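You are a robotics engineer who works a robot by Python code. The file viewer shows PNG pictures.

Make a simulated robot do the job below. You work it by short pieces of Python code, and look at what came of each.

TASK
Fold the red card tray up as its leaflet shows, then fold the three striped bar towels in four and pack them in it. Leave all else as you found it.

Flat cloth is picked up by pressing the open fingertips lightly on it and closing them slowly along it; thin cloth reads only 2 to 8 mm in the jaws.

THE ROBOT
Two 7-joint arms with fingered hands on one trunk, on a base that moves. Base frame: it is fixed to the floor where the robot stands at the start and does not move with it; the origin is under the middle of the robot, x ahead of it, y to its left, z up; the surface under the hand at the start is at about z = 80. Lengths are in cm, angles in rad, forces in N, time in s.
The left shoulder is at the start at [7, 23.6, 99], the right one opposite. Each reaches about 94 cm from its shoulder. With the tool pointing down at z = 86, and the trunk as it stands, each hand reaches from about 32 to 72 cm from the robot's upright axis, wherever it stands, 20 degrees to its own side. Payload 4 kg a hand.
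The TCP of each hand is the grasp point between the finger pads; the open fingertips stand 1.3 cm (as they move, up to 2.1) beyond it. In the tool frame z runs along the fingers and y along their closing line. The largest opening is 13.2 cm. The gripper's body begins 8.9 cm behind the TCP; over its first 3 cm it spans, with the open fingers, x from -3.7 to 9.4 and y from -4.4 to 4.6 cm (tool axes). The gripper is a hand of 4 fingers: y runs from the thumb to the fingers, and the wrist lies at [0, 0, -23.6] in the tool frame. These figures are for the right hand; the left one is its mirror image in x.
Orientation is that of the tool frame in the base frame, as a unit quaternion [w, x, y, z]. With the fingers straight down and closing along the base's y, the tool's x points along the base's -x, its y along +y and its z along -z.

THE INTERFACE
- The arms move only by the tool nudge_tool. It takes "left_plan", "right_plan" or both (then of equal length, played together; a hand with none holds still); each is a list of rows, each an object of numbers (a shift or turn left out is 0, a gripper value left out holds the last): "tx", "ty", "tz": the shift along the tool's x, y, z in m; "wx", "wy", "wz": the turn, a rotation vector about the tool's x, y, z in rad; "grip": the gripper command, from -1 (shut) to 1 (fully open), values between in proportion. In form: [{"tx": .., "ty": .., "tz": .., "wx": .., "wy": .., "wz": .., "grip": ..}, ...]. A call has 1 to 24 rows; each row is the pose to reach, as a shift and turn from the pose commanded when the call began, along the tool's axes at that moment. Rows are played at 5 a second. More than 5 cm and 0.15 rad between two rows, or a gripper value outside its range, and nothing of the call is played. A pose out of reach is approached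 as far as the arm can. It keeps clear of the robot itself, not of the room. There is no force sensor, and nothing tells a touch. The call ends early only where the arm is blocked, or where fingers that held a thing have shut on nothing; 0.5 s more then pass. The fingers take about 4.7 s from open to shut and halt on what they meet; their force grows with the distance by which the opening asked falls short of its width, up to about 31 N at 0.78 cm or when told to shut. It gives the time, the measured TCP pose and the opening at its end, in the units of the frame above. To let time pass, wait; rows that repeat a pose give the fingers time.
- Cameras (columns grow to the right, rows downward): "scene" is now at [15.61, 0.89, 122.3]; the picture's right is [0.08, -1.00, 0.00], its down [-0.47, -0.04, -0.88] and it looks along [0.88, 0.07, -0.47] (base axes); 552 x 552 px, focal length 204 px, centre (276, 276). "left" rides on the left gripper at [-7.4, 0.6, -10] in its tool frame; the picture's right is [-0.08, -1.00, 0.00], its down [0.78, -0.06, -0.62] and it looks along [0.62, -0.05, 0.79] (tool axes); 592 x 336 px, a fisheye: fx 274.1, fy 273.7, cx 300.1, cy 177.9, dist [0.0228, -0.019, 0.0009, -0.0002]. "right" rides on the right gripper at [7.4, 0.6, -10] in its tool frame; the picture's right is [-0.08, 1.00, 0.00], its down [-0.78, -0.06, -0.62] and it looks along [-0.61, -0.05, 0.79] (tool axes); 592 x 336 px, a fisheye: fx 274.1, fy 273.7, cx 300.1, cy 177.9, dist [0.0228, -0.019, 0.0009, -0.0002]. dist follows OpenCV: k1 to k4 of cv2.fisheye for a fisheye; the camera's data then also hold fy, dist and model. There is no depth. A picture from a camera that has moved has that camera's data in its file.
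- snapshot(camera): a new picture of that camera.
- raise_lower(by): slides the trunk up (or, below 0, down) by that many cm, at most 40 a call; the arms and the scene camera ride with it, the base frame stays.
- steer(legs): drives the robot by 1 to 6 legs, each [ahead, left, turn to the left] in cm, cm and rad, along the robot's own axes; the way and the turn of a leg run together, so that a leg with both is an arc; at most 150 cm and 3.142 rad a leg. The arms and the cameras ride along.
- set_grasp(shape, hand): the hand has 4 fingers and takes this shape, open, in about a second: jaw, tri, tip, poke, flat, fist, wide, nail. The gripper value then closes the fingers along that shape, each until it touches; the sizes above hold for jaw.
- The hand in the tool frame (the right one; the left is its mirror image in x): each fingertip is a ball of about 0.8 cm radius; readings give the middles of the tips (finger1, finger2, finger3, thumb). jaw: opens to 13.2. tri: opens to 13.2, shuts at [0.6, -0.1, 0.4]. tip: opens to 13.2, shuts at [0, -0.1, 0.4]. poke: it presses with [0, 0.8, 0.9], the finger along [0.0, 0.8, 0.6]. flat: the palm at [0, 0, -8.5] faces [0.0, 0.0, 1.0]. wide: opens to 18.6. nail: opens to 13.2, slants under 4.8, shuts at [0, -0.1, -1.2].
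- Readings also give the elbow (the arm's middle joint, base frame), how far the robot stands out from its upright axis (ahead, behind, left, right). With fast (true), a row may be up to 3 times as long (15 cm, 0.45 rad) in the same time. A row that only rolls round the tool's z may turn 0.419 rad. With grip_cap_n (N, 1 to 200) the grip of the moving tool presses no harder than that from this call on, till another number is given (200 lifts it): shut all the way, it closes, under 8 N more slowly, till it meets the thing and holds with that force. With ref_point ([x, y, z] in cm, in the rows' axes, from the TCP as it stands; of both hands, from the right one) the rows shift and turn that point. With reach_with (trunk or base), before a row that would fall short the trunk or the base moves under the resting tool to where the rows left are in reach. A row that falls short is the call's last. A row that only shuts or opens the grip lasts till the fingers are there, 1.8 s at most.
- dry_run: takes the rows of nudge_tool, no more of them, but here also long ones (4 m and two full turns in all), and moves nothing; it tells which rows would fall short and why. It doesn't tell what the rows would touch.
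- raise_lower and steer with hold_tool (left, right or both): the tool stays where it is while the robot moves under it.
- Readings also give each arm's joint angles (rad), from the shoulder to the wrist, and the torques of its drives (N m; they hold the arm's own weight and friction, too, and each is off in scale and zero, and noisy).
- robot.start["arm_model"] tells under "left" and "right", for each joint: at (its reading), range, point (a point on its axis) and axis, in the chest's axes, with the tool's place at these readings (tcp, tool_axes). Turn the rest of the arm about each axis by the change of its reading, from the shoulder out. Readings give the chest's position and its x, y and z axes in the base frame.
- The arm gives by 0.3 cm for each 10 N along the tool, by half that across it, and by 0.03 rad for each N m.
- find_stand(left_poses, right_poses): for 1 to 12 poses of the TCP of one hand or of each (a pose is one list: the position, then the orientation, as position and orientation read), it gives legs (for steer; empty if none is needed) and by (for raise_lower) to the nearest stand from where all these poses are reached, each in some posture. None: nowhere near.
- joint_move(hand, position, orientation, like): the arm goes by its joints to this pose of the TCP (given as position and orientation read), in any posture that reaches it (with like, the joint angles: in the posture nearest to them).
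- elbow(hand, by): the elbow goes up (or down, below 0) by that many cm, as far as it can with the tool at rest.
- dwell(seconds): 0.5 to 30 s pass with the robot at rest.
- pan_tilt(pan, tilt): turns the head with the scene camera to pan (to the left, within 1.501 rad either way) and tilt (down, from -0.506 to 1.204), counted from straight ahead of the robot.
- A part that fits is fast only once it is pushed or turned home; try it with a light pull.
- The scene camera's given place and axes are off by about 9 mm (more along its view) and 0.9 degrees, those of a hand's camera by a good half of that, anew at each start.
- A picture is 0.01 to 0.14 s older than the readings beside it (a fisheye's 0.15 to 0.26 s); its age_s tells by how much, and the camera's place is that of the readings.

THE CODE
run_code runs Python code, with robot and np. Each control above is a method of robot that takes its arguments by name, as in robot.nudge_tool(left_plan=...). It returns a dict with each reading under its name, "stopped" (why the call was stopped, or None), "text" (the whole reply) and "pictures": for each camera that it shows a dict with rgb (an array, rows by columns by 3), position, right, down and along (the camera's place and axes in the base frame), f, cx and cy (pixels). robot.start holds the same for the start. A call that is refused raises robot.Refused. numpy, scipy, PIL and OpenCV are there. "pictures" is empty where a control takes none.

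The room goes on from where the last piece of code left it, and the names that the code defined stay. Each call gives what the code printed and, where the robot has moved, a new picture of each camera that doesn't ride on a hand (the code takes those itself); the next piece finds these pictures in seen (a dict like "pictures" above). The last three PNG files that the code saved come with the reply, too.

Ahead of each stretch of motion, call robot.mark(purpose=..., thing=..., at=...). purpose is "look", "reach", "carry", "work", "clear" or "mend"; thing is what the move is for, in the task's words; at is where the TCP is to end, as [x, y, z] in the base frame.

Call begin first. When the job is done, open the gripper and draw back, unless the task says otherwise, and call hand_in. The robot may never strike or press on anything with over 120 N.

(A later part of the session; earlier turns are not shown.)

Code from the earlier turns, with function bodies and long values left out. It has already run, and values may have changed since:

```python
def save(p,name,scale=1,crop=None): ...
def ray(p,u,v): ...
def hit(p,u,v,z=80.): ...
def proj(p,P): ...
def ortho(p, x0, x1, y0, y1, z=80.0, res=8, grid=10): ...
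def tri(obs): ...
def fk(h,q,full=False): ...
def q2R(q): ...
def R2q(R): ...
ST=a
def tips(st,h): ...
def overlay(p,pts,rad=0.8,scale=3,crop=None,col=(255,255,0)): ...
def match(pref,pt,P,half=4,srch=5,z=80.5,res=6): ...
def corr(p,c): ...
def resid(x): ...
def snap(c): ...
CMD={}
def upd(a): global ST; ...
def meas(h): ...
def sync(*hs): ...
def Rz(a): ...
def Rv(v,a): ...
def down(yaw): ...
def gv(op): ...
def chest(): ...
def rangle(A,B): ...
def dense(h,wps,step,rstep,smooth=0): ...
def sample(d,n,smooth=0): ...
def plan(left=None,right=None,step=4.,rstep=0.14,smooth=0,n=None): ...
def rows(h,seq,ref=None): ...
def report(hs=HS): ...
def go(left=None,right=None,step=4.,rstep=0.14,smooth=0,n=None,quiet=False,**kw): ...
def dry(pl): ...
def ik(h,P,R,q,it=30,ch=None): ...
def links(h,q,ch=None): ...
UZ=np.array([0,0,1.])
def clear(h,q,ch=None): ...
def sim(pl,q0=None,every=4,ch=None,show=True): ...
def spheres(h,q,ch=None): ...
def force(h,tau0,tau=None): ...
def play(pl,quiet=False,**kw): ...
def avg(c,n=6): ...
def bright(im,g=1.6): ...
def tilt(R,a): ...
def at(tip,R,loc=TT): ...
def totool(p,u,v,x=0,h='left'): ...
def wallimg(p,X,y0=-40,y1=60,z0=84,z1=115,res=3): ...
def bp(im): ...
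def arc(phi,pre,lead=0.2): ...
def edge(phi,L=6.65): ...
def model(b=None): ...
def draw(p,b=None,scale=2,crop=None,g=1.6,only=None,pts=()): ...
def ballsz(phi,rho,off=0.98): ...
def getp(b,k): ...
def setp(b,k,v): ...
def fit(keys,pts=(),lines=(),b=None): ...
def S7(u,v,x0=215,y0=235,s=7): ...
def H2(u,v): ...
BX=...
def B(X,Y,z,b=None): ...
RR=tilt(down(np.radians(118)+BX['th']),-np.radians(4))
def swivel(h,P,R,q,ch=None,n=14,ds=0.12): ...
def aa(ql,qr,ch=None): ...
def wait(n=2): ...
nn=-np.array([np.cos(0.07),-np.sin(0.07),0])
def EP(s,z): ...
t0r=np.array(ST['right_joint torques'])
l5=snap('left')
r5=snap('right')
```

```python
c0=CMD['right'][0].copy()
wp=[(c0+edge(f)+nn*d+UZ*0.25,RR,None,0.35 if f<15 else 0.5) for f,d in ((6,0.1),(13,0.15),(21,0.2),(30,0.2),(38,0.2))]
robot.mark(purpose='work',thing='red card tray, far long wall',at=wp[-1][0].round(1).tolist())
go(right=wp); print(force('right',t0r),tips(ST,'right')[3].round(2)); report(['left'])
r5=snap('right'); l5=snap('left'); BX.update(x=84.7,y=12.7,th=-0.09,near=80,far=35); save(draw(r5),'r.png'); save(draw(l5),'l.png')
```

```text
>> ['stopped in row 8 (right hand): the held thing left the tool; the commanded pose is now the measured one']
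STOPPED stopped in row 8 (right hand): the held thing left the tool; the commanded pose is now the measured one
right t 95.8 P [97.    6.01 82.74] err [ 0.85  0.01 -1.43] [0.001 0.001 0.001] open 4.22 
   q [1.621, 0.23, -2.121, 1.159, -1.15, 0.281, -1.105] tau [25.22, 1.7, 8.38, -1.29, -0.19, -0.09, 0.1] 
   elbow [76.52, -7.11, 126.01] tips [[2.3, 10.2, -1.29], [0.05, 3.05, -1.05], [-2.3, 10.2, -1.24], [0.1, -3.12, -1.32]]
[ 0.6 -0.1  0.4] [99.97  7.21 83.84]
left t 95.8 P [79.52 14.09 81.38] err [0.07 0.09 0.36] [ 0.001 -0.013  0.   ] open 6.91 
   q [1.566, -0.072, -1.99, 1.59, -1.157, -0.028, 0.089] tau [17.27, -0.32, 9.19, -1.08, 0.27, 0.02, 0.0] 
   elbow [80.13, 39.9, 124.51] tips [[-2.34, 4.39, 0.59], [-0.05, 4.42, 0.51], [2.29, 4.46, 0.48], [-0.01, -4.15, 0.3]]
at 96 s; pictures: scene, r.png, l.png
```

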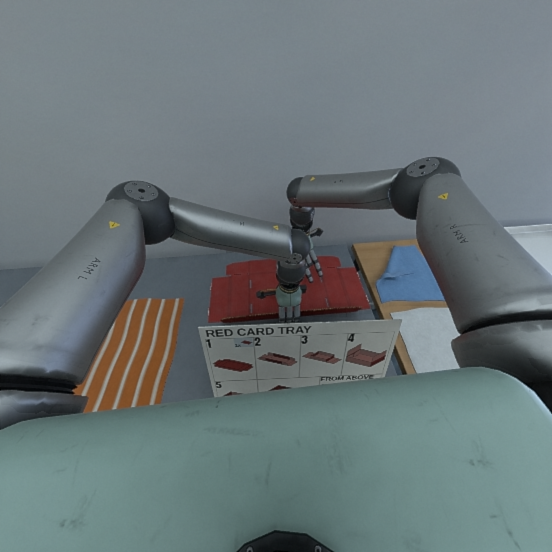

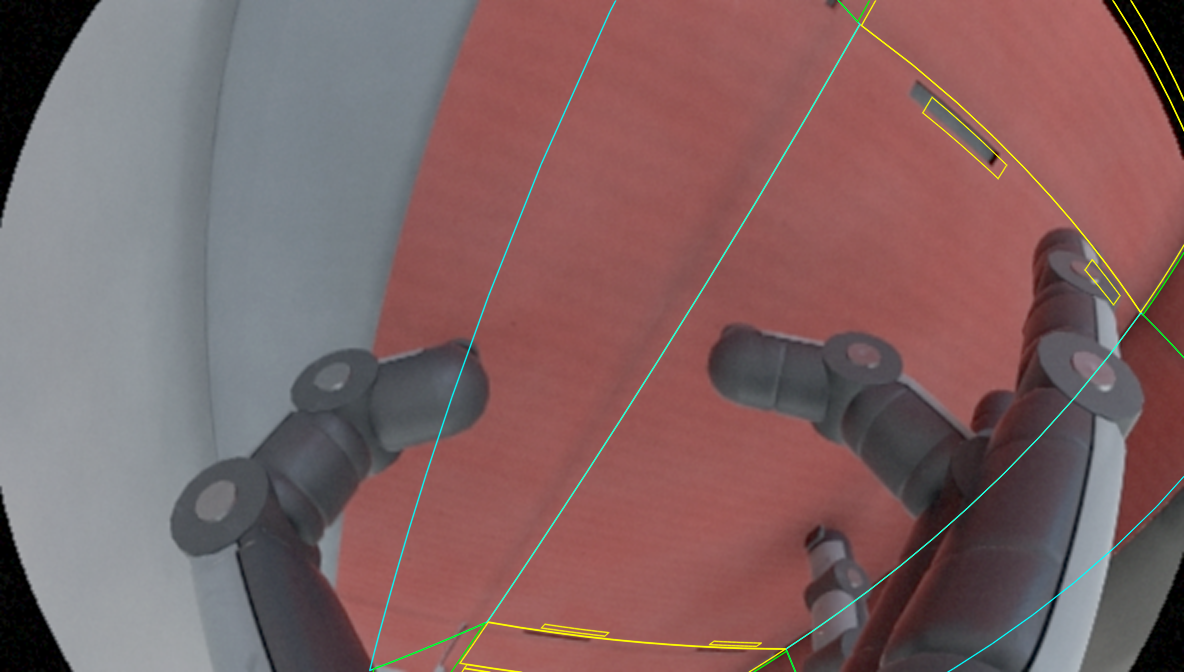

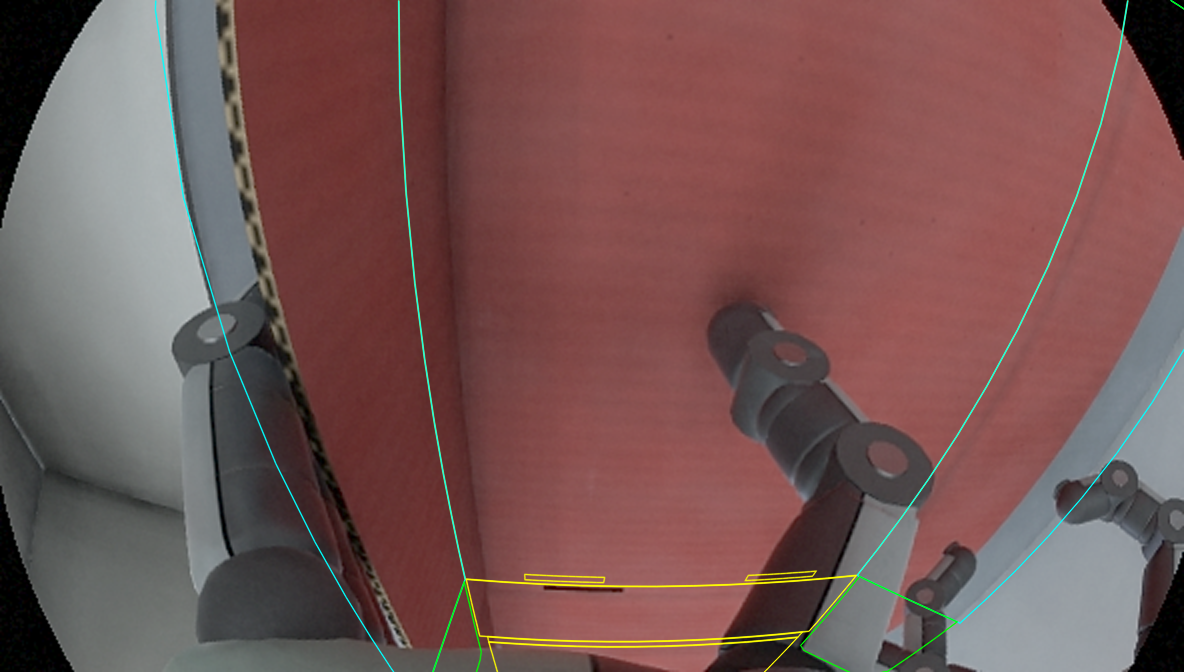

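```python
sync('right')
BX['z']=80.3
BXr=fit(['x','y','th','far'],pts=[(r5,'Rs1',3,*H2(918,82)),(r5,'Rs1',0,*H2(1000,160)),(r5,'Ls1',3,*H2(525,632)),(r5,'Ls1',0,*H2(590,641))],
  lines=[(r5,'far',1,2,*H2(476,2)),(r5,'far',1,2,*H2(376,340)),(r5,'far',1,2,*H2(338,570)),(r5,'far',0,3,*H2(800,80)),(r5,'far',0,3,*H2(650,350)),(r5,'far',0,3,*H2(520,555))])
BX['z']=80.1
BXl=fit(['x','y','th','far','near'],pts=[(l5,'Rs-1',3,*H2(545,589)),(l5,'Rs-1',0,*H2(623,591))],
  lines=[(l5,'far',1,2,*H2(1182,240)),(l5,'far',1,2,*H2(1060,460)),(l5,'far',1,2,*H2(980,555)),(l5,'far',0,3,*H2(1108,150)),(l5,'far',0,3,*H2(1000,385)),(l5,'near',0,3,*H2(443,20)),(l5,'near',0,3,*H2(460,400)),(l5,'near',1,2,*H2(226,10)),(l5,'near',1,2,*H2(370,590))])
save(draw(r5,BXr),'r.png'); save(draw(l5,BXl),'l.png')
```

```text
{'x': 85.494, 'y': 12.669, 'th': -0.096, 'far': 5.939} res [-0.1  0.8 -1.3 -2.4 -0.1 -1.8 -0.3 -1.8 -7.2 -3.4 -1.6  0.5  4.9  3.3]
{'x': 85.602, 'y': 11.74, 'th': -0.094, 'far': 4.947, 'near': 81.053} res [-0.2 -0.1 -0.9 -0.   1.1 -0.7 -0.3  1.5  1.8 -0.3  0.1 -0.6  4.1]
at 96 s; pictures: r.png, l.png
```

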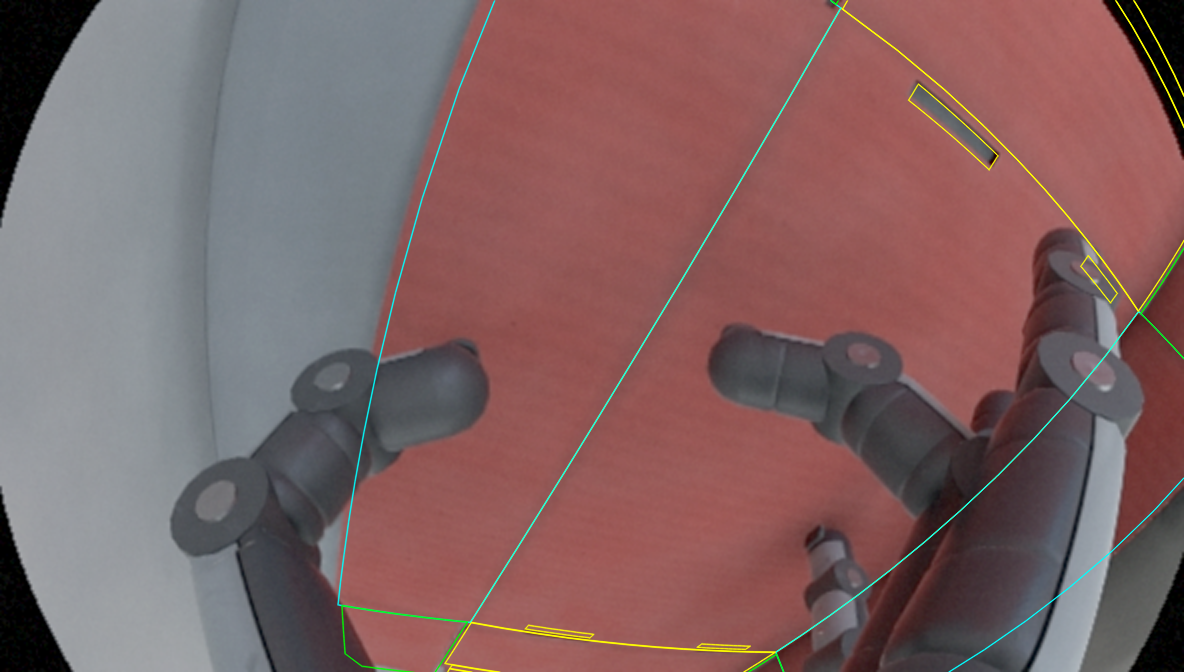

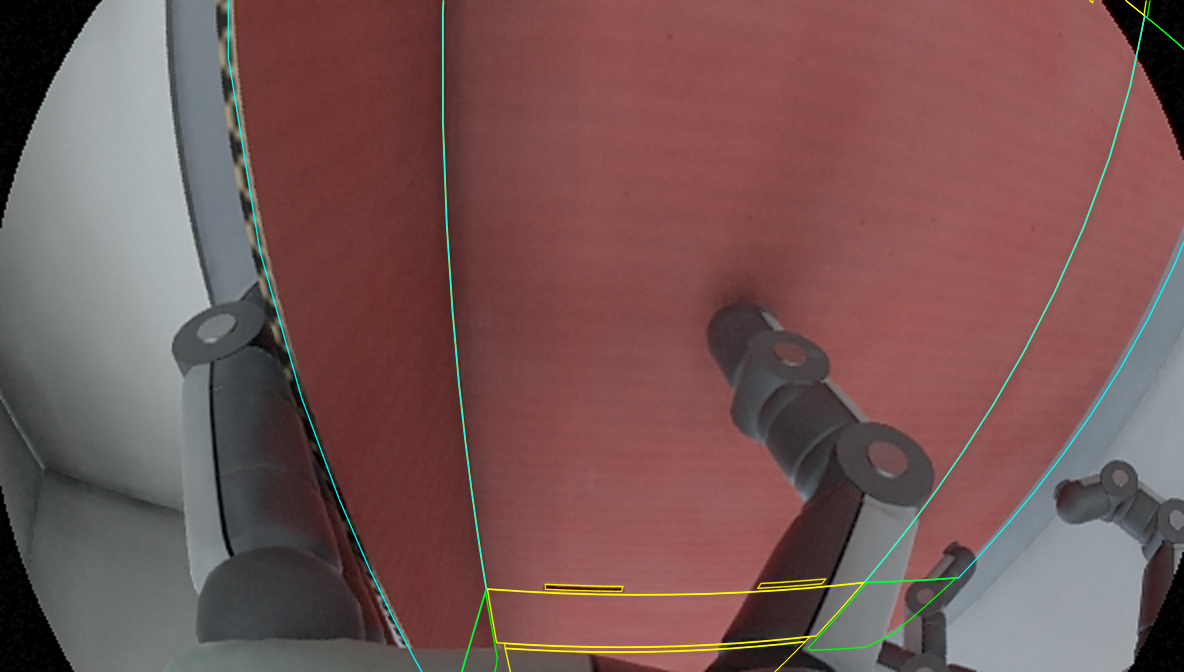

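```python
E=np.array([101.6,7.15,0]); nn=-np.array([np.cos(0.09),-np.sin(0.09),0])
robot.mark(purpose='mend',thing='red card tray, far long wall',at=EP(1.1,80.95).round(1).tolist())
go(right=[(EP(-1.6,82.6),RR,None,1.2),(EP(-1.6,80.95),RR,None,0.7),(EP(-0.7,80.95),RR,None,0.5)],quiet=True); 
ra=snap('right'); save(bright(ra,1.9),'a.png',10,(180,130,300,230)); print(force('right',t0r),tips(ST,'right')[3].round(2))
go(right=[(EP(1.0,80.97),RR,None,0.35)]); print(force('right',t0r),tips(ST,'right')[3].round(2)); report(['left'])
r5=snap('right'); l5=snap('left'); save(bright(r5,1.9),'r.png',10,(180,130,300,230)); save(draw(l5,BXl),'l.png')
```

```text
[ 5.7 -1.6  2.8] [102.85   7.13  81.02]
right t 99.4 P [98.22  5.7  80.16] err [ 0.62 -0.22  0.21] [ 0.    -0.011 -0.013] open 4.69 
   q [1.564, 0.194, -2.14, 1.049, -1.115, 0.284, -1.136] tau [16.75, -2.73, 7.55, 4.3, -2.36, 3.23, -0.3] 
   elbow [76.7, -5.88, 124.0] tips [[2.3, 10.2, -1.29], [0.05, 3.05, -1.05], [-2.3, 10.2, -1.24], [0.01, -3.49, -1.07]]
[15.7 -4.4  2.9] [101.49   7.08  81.02]
left t 99.4 P [78.88 14.13 81.43] err [-0.57  0.13  0.41] [ 0.004 -0.002 -0.008] open 6.8 
   q [1.566, -0.072, -1.986, 1.599, -1.159, -0.023, 0.091] tau [21.83, 2.22, 8.18, -5.33, 0.59, -3.22, -0.01] 
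   elbow [80.13, 39.9, 124.51] tips [[-2.23, 4.48, 0.61], [-0.04, 4.63, 0.59], [2.3, 4.63, 0.54], [0.05, -3.91, 0.26]]
at 99 s; pictures: scene, a.png, r.png, l.png
```

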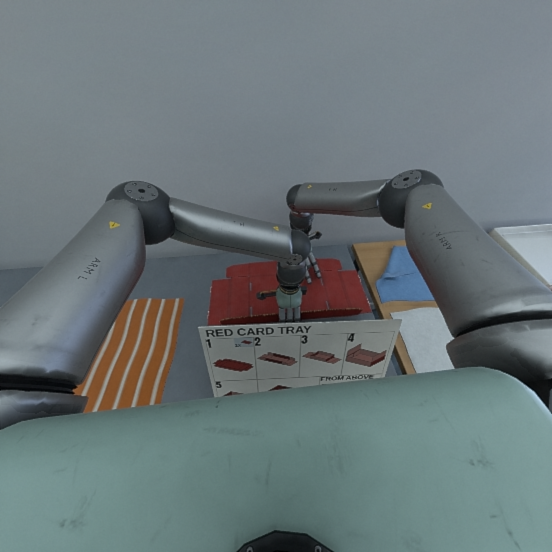

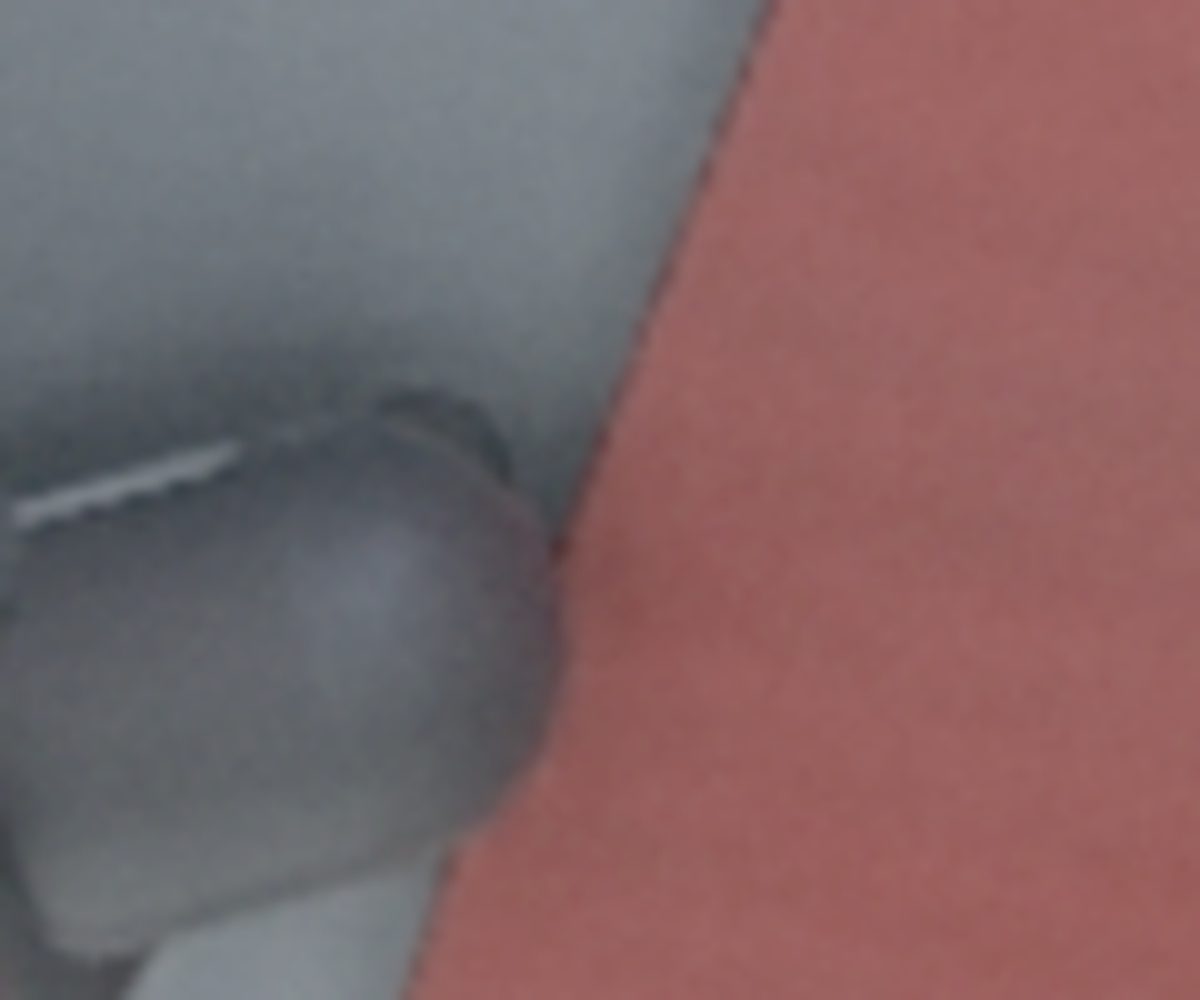

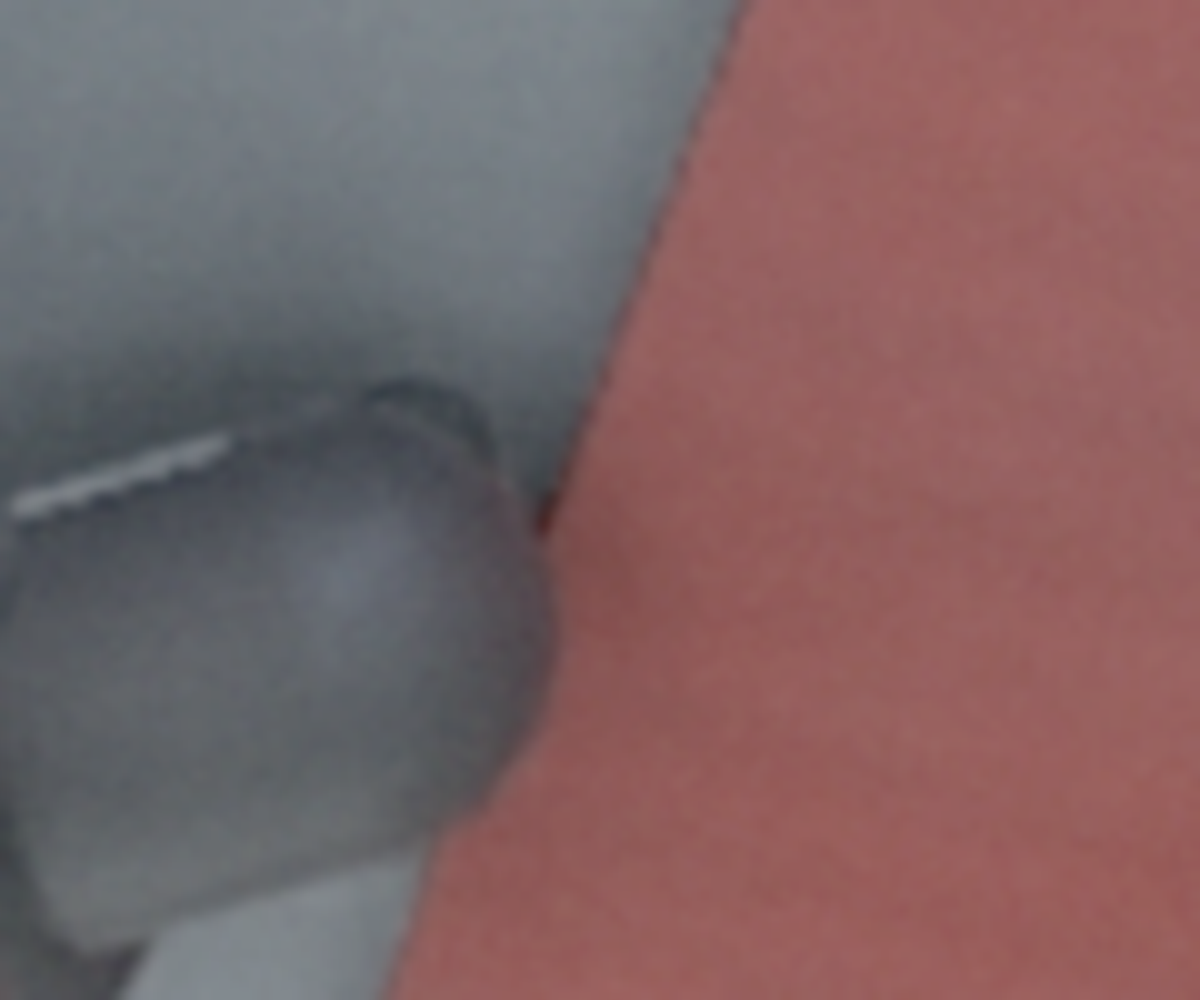

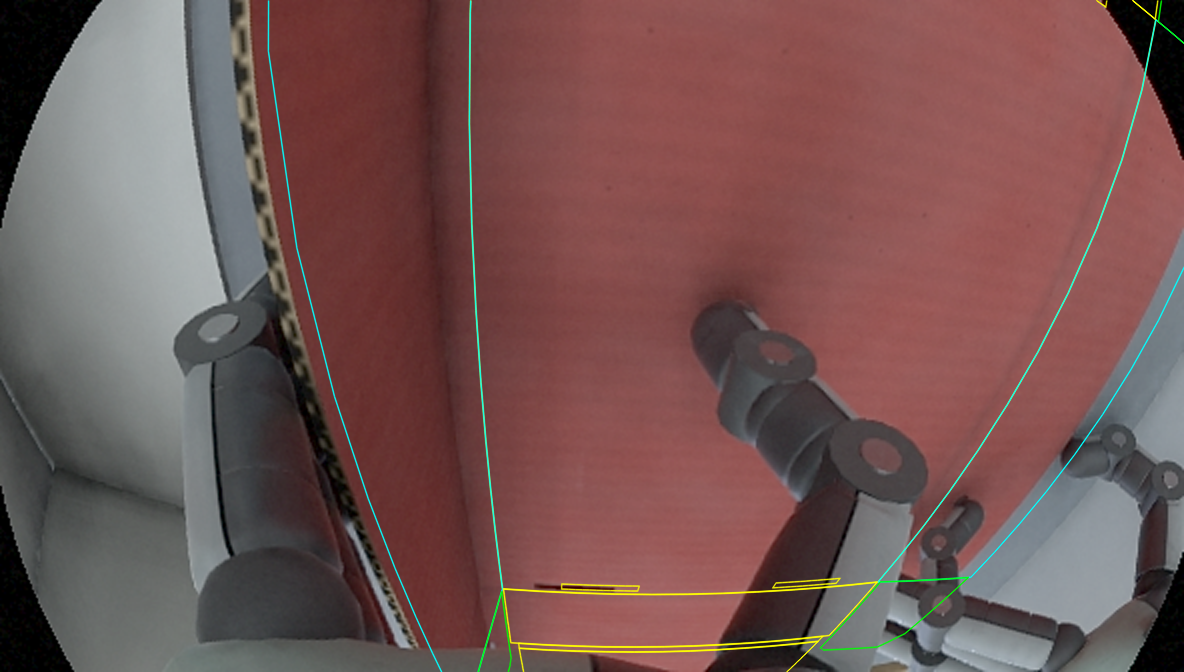

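```python
c0=CMD['right'][0].copy(); lat=np.array([-nn[1],nn[0],0])  # along the edge, to the right
c0=c0+lat*0.2
robot.mark(purpose='work',thing='red card tray, far long wall',at=(c0+edge(8)).round(1).tolist())
go(right=[(c0+edge(8)+nn*0.1+UZ*0.2,RR,None,0.22)]); print(force('right',t0r),tips(ST,'right')[3].round(2)); report(['left'])
r5=snap('right'); l5=snap('left'); save(bright(r5,1.9),'r.png',10,(180,130,300,230)); save(bright(l5,1.7),'l.png',10,(470,190,592,290))
```

```text
right t 100.9 P [97.98  5.45 81.15] err [ 0.56 -0.29  0.08] [-0.001 -0.009 -0.015] open 4.7 
   q [1.585, 0.209, -2.131, 1.084, -1.131, 0.281, -1.127] tau [18.42, -3.2, 8.39, 4.78, -2.43, 3.35, -0.26] 
   elbow [76.61, -6.38, 124.71] tips [[2.3, 10.2, -1.29], [0.05, 3.05, -1.05], [-2.3, 10.2, -1.24], [-0.1, -3.22, -1.1]]
[16.5 -4.9 -0.3] [100.96   6.82  82.05]
left t 100.9 P [78.79 14.1  81.44] err [-0.66  0.1   0.42] [ 0.004  0.001 -0.011] open 6.95 
   q [1.566, -0.07, -1.986, 1.599, -1.159, -0.019, 0.087] tau [22.73, 2.99, 8.03, -5.69, 0.54, -3.94, 0.06] 
   elbow [80.13, 39.9, 124.51] tips [[-2.3, 4.73, 0.65], [-0.01, 4.72, 0.66], [2.31, 4.79, 0.5], [0.05, -3.91, 0.26]]
at 101 s; pictures: scene, r.png, l.png
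```

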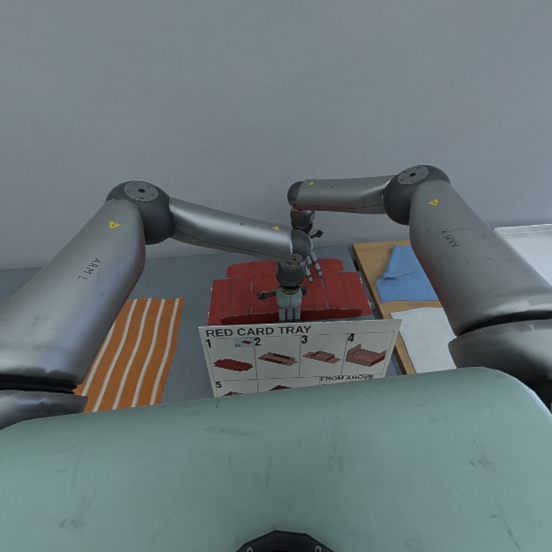

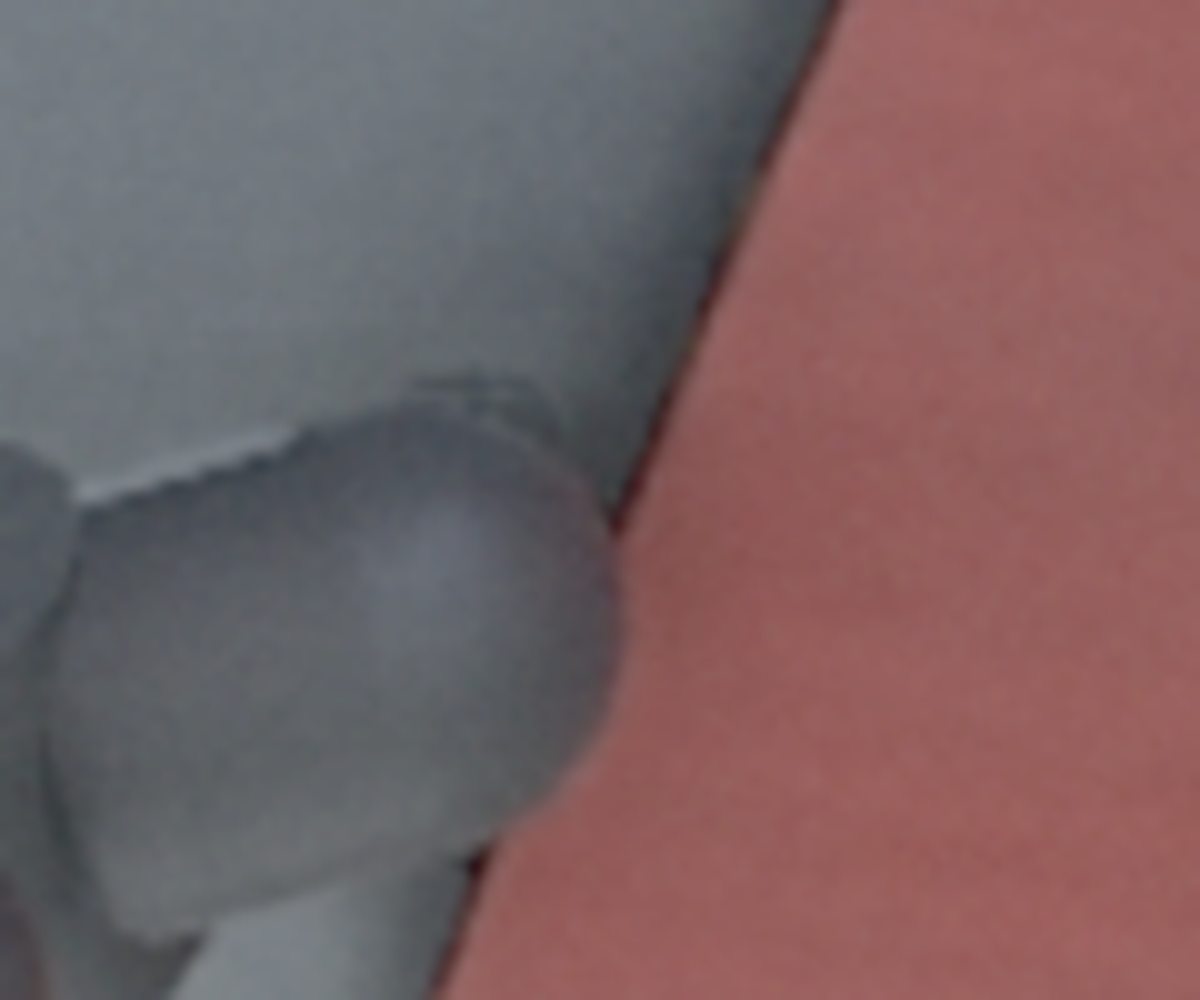

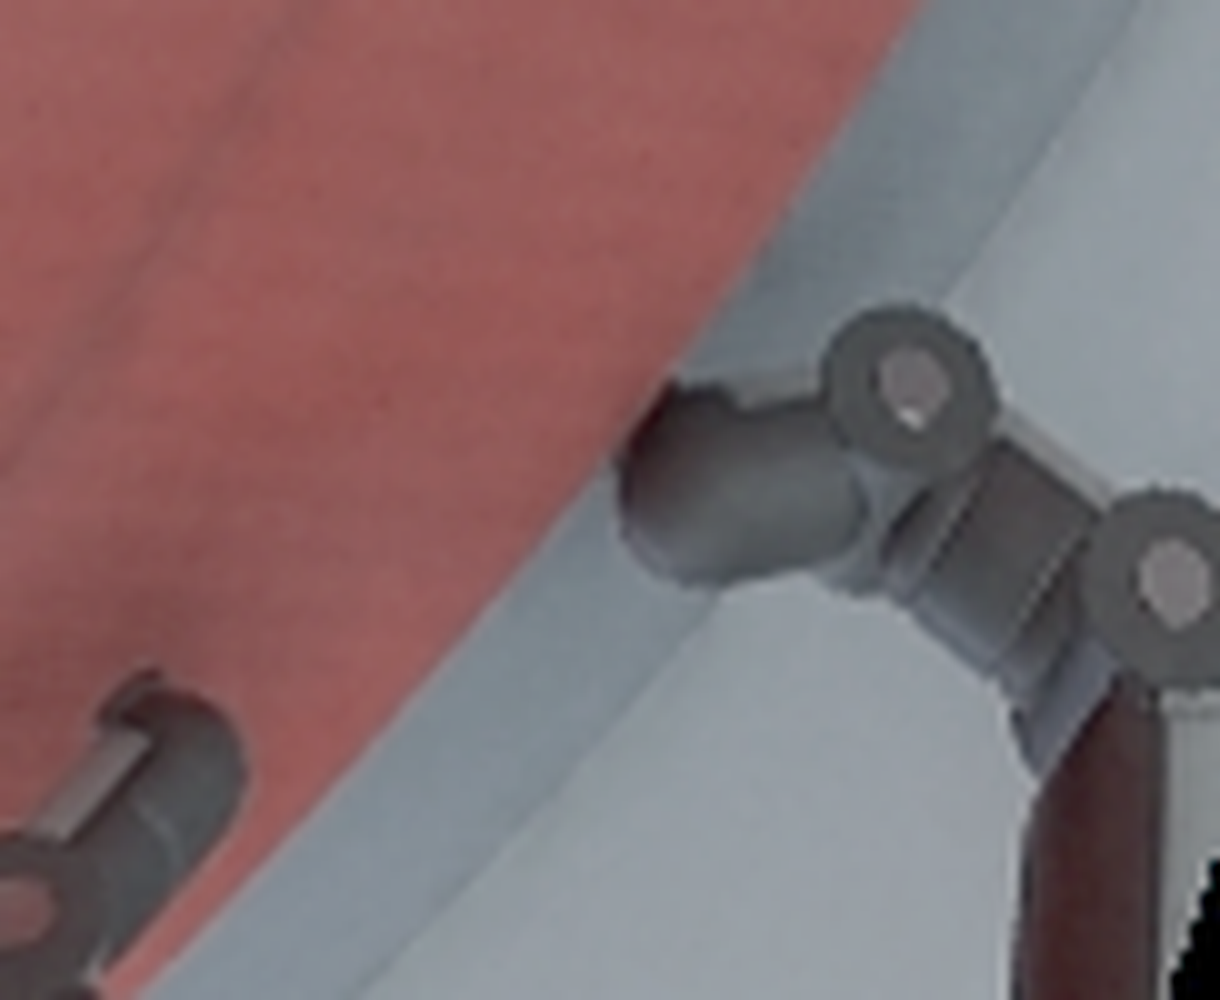

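```python
wp=[(c0+edge(f)+nn*d+UZ*0.2,RR,None,0.6) for f,d in ((16,0.15),(25,0.15),(35,0.1),(45,0.0))]
robot.mark(purpose='work',thing='red card tray, far long wall',at=wp[-1][0].round(1).tolist())
ok=go(right=wp); print(force('right',t0r),tips(ST,'right')[3].round(2)); report(['left'])
if not ok: sync('right')
r5=snap('right'); l5=snap('left'); BXr.update(x=84.6,far=40); BXl.update(x=84.6,far=40); save(draw(r5,BXr),'r.png'); save(draw(l5,BXl),'l.png')
```

```text
right t 102.9 P [95.55  5.9  84.83] err [-0.09  0.   -0.02] [ 0.002 -0.001  0.001] open 4.1 
   q [1.66, 0.286, -2.082, 1.272, -1.185, 0.25, -1.065] tau [23.82, 0.63, 8.71, -1.09, -0.22, 0.09, 0.04] 
   elbow [75.91, -8.9, 127.38] tips [[2.3, 10.2, -1.29], [0.05, 3.05, -1.05], [-2.3, 10.2, -1.24], [-0.04, -2.93, -1.28]]
[ 1.3 -0.7  1.7] [98.29  7.15 85.91]
left t 102.9 P [79.49 14.06 81.4 ] err [0.04 0.06 0.38] [ 0.001 -0.01   0.   ] open 6.32 
   q [1.566, -0.072, -1.988, 1.587, -1.155, -0.026, 0.087] tau [17.73, -0.14, 8.77, -1.05, 0.07, -0.05, 0.01] 
   elbow [80.13, 39.9, 124.51] tips [[-2.25, 3.91, 0.6], [-0.02, 3.99, 0.62], [2.33, 4.06, 0.49], [0.02, -4.14, 0.3]]
at 103 s; pictures: scene, r.png, l.png
```

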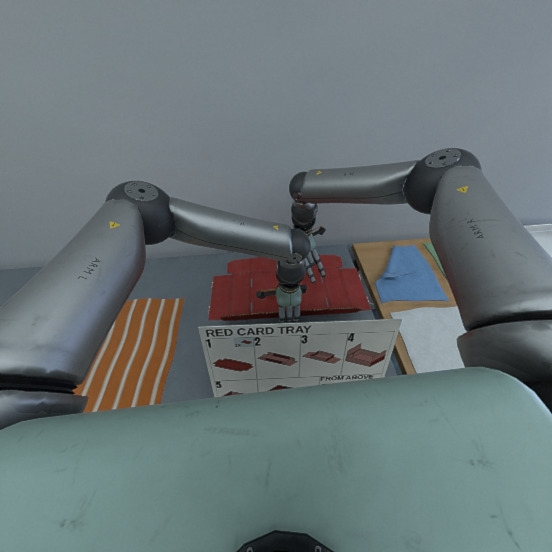

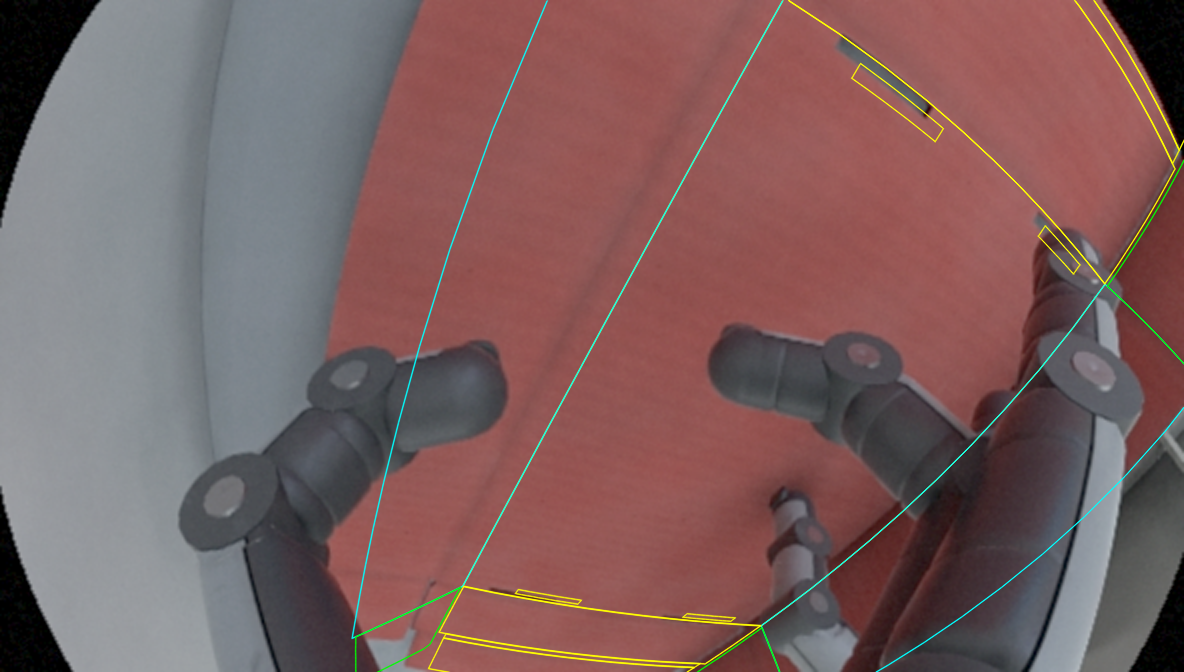

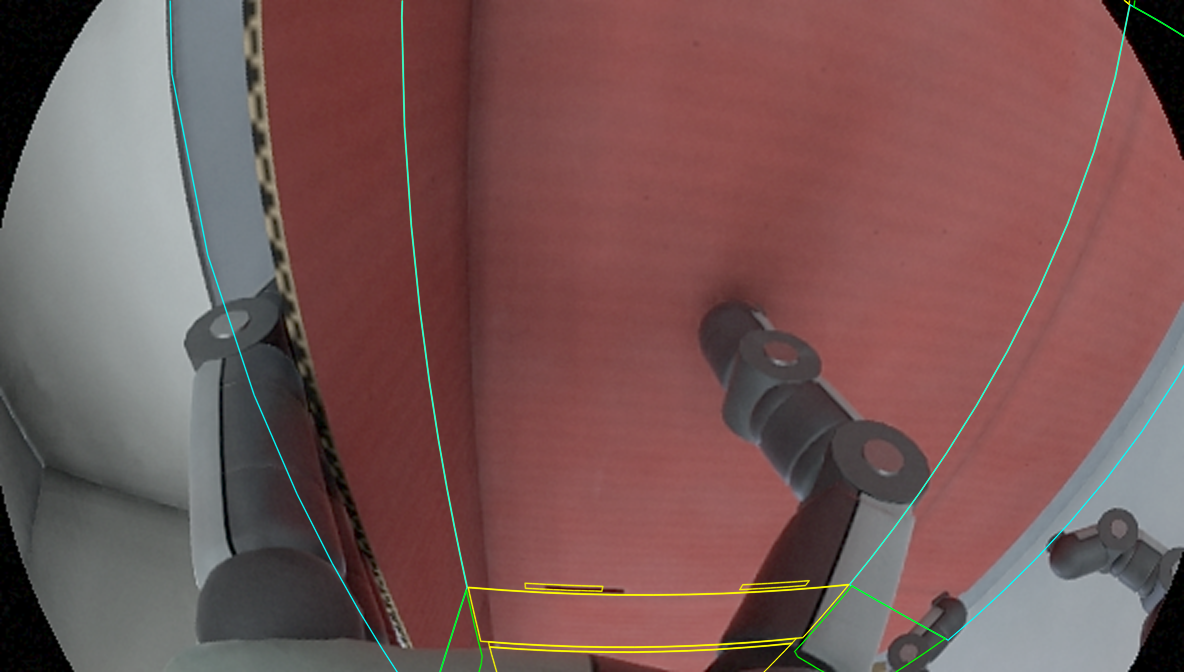

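```python
BXl=fit(['x','y','th','far','near'],b=BXl,pts=[(l5,'Rs-1',3,*H2(545,589)),(l5,'Rs-1',0,*H2(623,591))],
  lines=[(l5,'far',1,2,*H2(1182,305)),(l5,'far',1,2,*H2(1060,490)),(l5,'far',1,2,*H2(960,595)),(l5,'far',0,3,*H2(1120,150)),(l5,'far',0,3,*H2(1015,385)),(l5,'near',0,3,*H2(470,20)),(l5,'near',0,3,*H2(472,400)),(l5,'near',1,2,*H2(253,10)),(l5,'near',1,2,*H2(380,600))])
BXr=fit(['x','y','th','far'],b=BXr,pts=[(r5,'Rs1',3,*H2(845,35)),(r5,'Rs1',0,*H2(933,108)),(r5,'Ls1',3,*H2(490,590)),(r5,'base',0,*H2(433,581))],
  lines=[(r5,'far',1,2,*H2(420,2)),(r5,'far',1,2,*H2(331,330)),(r5,'far',1,2,*H2(331,570)),(r5,'far',0,3,*H2(705,80)),(r5,'far',0,3,*H2(550,360)),(r5,'far',0,3,*H2(470,510))])
save(draw(r5,BXr),'r.png'); save(draw(l5,BXl),'l.png')
```

```text
{'x': 85.922, 'y': 11.48, 'th': -0.121, 'far': 14.231, 'near': 78.458} res [ 0.3 -0.4 -0.7  0.2  0.1 -0.3  0.2  1.4 -1.5  0.4 -0.3 -0.5  2.9]
{'x': 85.702, 'y': 12.358, 'th': -0.12, 'far': 11.059} res [-0.1  0.9 -0.9 -0.5  0.2 -2.6  1.9 -2.5 -7.4 -3.7 11.6  1.7  1.1  0. ]
at 103 s; pictures: r.png, l.png
```

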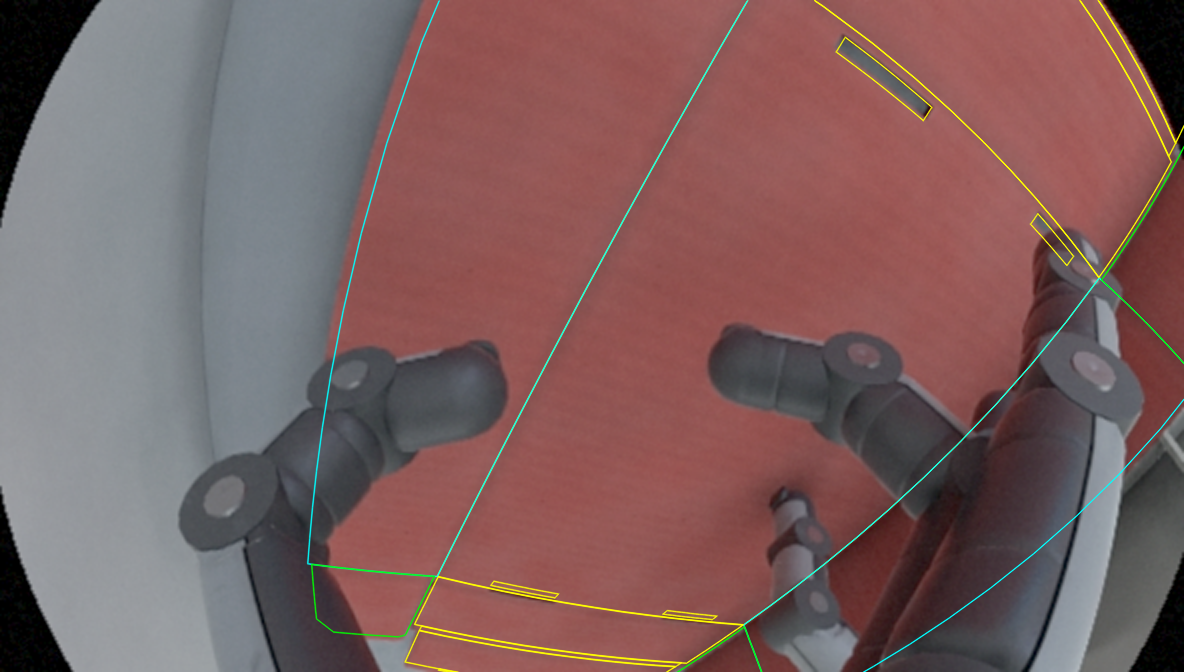

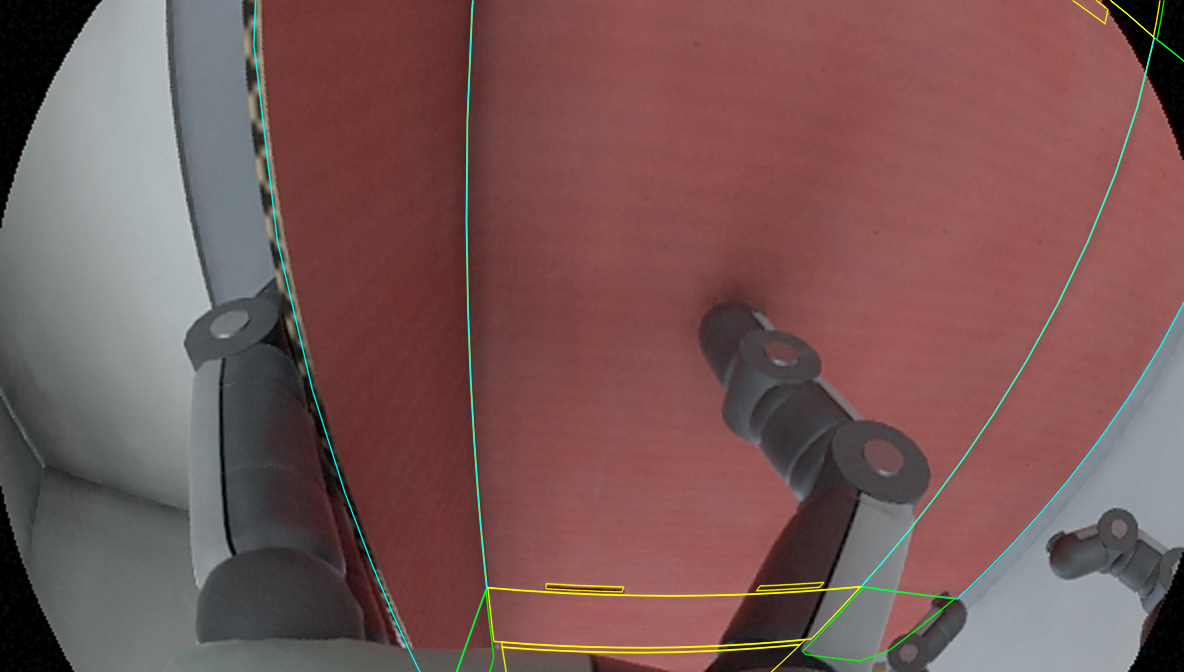

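```python
E=np.array([101.85,7.0,0]); nn=-np.array([np.cos(0.12),-np.sin(0.12),0])
TTr=np.array([0,-4.7,0.4])
robot.mark(purpose='reach',thing='red card tray, far long wall',at=EP(0.7,81).round(1).tolist())
ok=go(right=[(EP(-1.7,84.6),RR,gv(7.5),0.8),(EP(-1.7,82.6),RR,None,0.7)]); print(tips(ST,'right').round(2))
r5=snap('right'); l5=snap('left'); save(draw(r5,BXr),'r.png'); save(bright(l5,1.7),'l.png',10,(470,190,592,290))
```

```text
right t 105.1 P [99.25  4.9  83.34] err [-0.02 -0.02  0.01] [0.001 0.001 0.001] open 7.64 
   q [1.613, 0.19, -2.136, 1.019, -1.168, 0.342, -1.192] tau [25.82, 1.58, 7.76, -1.62, -0.1, -0.12, 0.06] 
   elbow [76.69, -5.79, 125.7] tips [[2.3, 10.2, -1.29], [0.05, 4.59, 0.53], [-2.3, 10.2, -1.24], [0.02, -4.8, 0.38]]
[[ 90.95  -1.27  85.34]
 [ 95.05   2.99  83.13]
 [ 89.09   2.94  85.3 ]
 [103.62   6.8   82.62]]
at 105 s; pictures: scene, r.png, l.png
```

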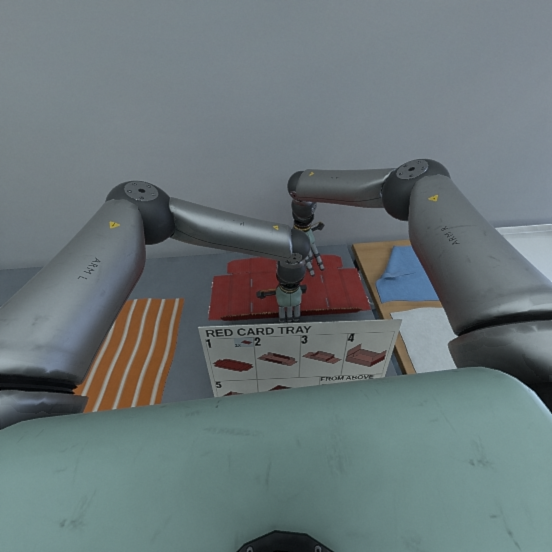

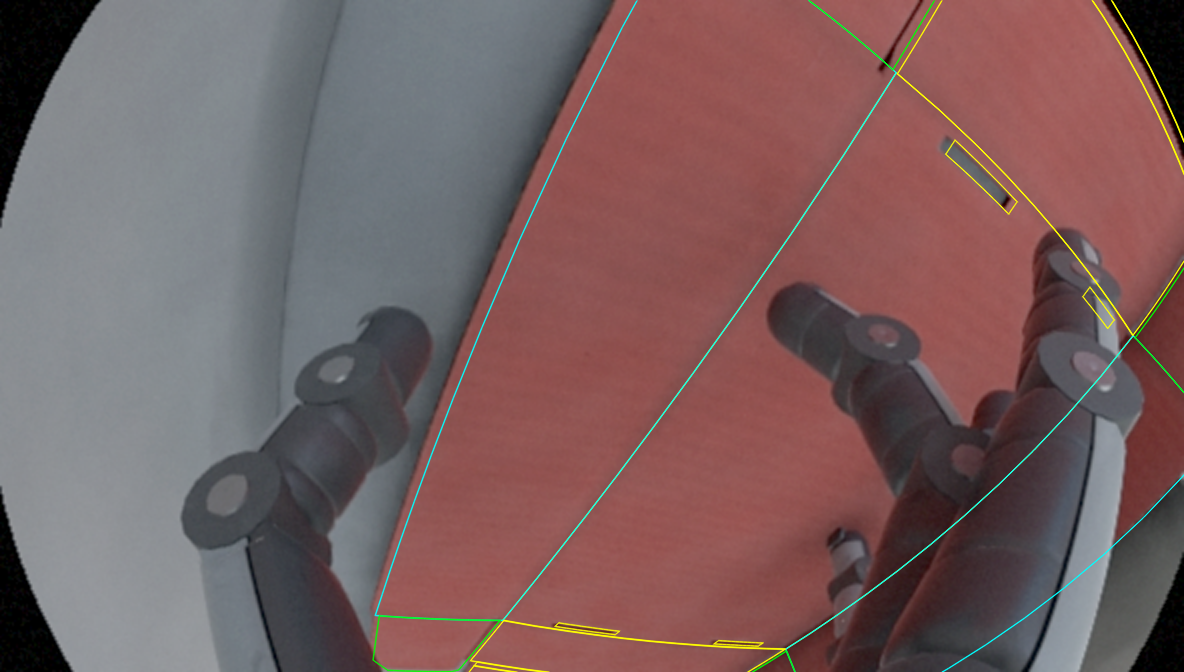

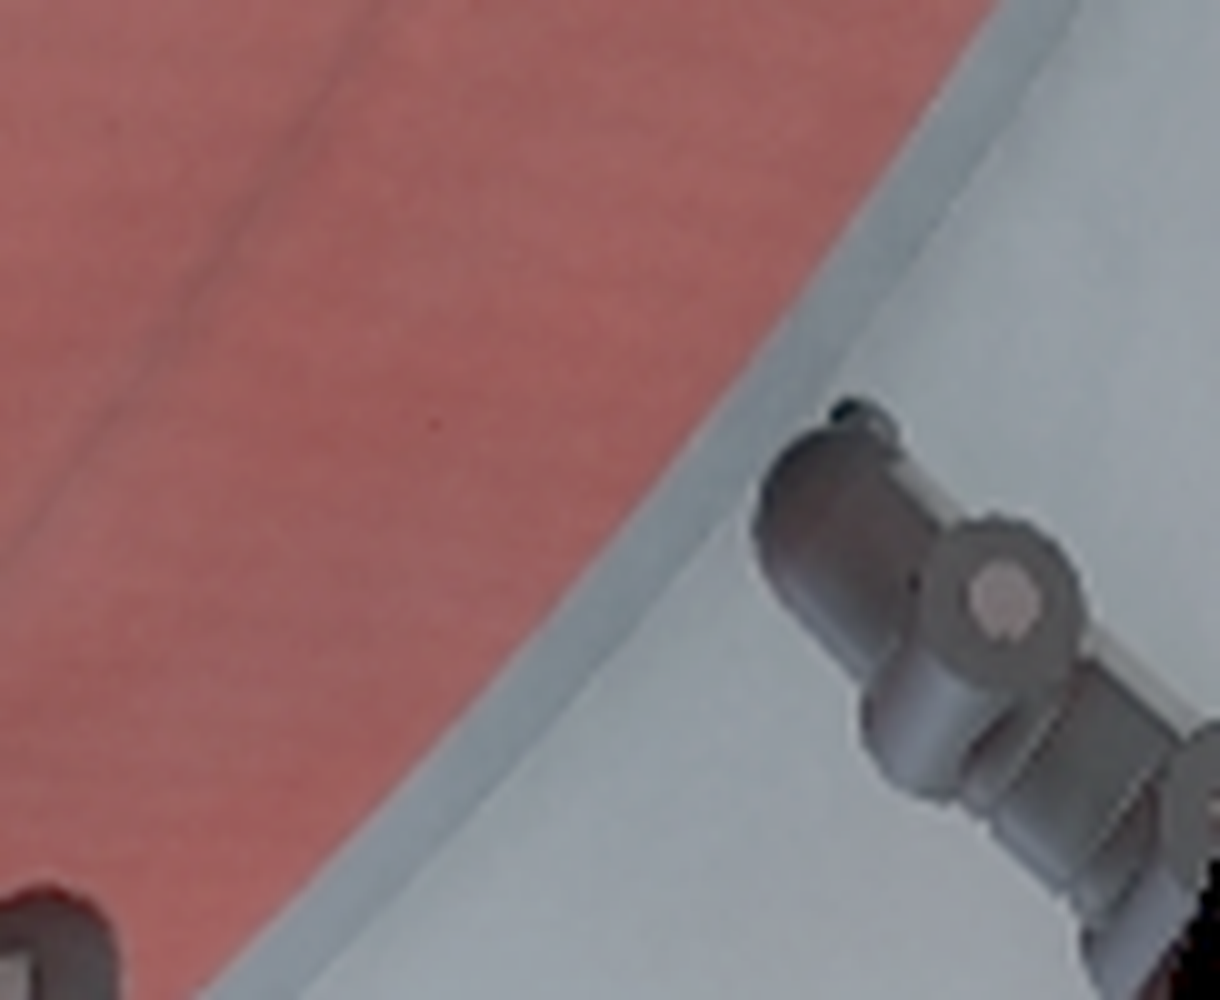

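```python
wp=[(EP(-1.6,80.88),RR,None,0.8),(EP(0.3,80.9),RR,None,0.5),(EP(0.8,81.7),RR,None,0.45),(EP(1.8,82.8),RR,None,0.6)]
robot.mark(purpose='work',thing='red card tray, far long wall',at=wp[-1][0].round(1).tolist())
ok=go(right=wp); print(force('right',t0r),tips(ST,'right')[3].round(2)); report(['left'])
if not ok: sync('right')
r5=snap('right'); l5=snap('left'); BXr.update(far=40); BXl.update(far=40); save(draw(r5,BXr),'r.png'); save(draw(l5,BXl),'l.png')
```

```text
right t 107.7 P [96.21  5.17 83.7 ] err [ 0.41 -0.17  0.17] [ 0.001 -0.011 -0.012] open 7.74 
   q [1.634, 0.288, -2.084, 1.236, -1.171, 0.236, -1.08] tau [18.69, -1.21, 7.9, 3.34, -1.82, 2.59, -0.27] 
   elbow [76.01, -9.0, 126.48] tips [[2.3, 10.2, -1.29], [0.05, 4.59, 0.53], [-2.3, 10.2, -1.24], [-0.03, -4.89, 0.43]]
[12.9 -3.4  2.3] [100.67   7.09  82.98]
left t 107.7 P [79.01 14.09 81.43] err [-0.44  0.09  0.41] [ 0.001 -0.001 -0.005] open 6.64 
   q [1.566, -0.07, -1.986, 1.597, -1.157, -0.023, 0.089] tau [21.27, 1.63, 8.7, -4.17, 0.33, -2.51, 0.05] 
   elbow [80.13, 39.9, 124.51] tips [[-2.33, 4.31, 0.58], [-0.01, 4.37, 0.63], [2.25, 4.44, 0.55], [0.0, -3.92, 0.38]]
at 108 s; pictures: scene, r.png, l.png
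```

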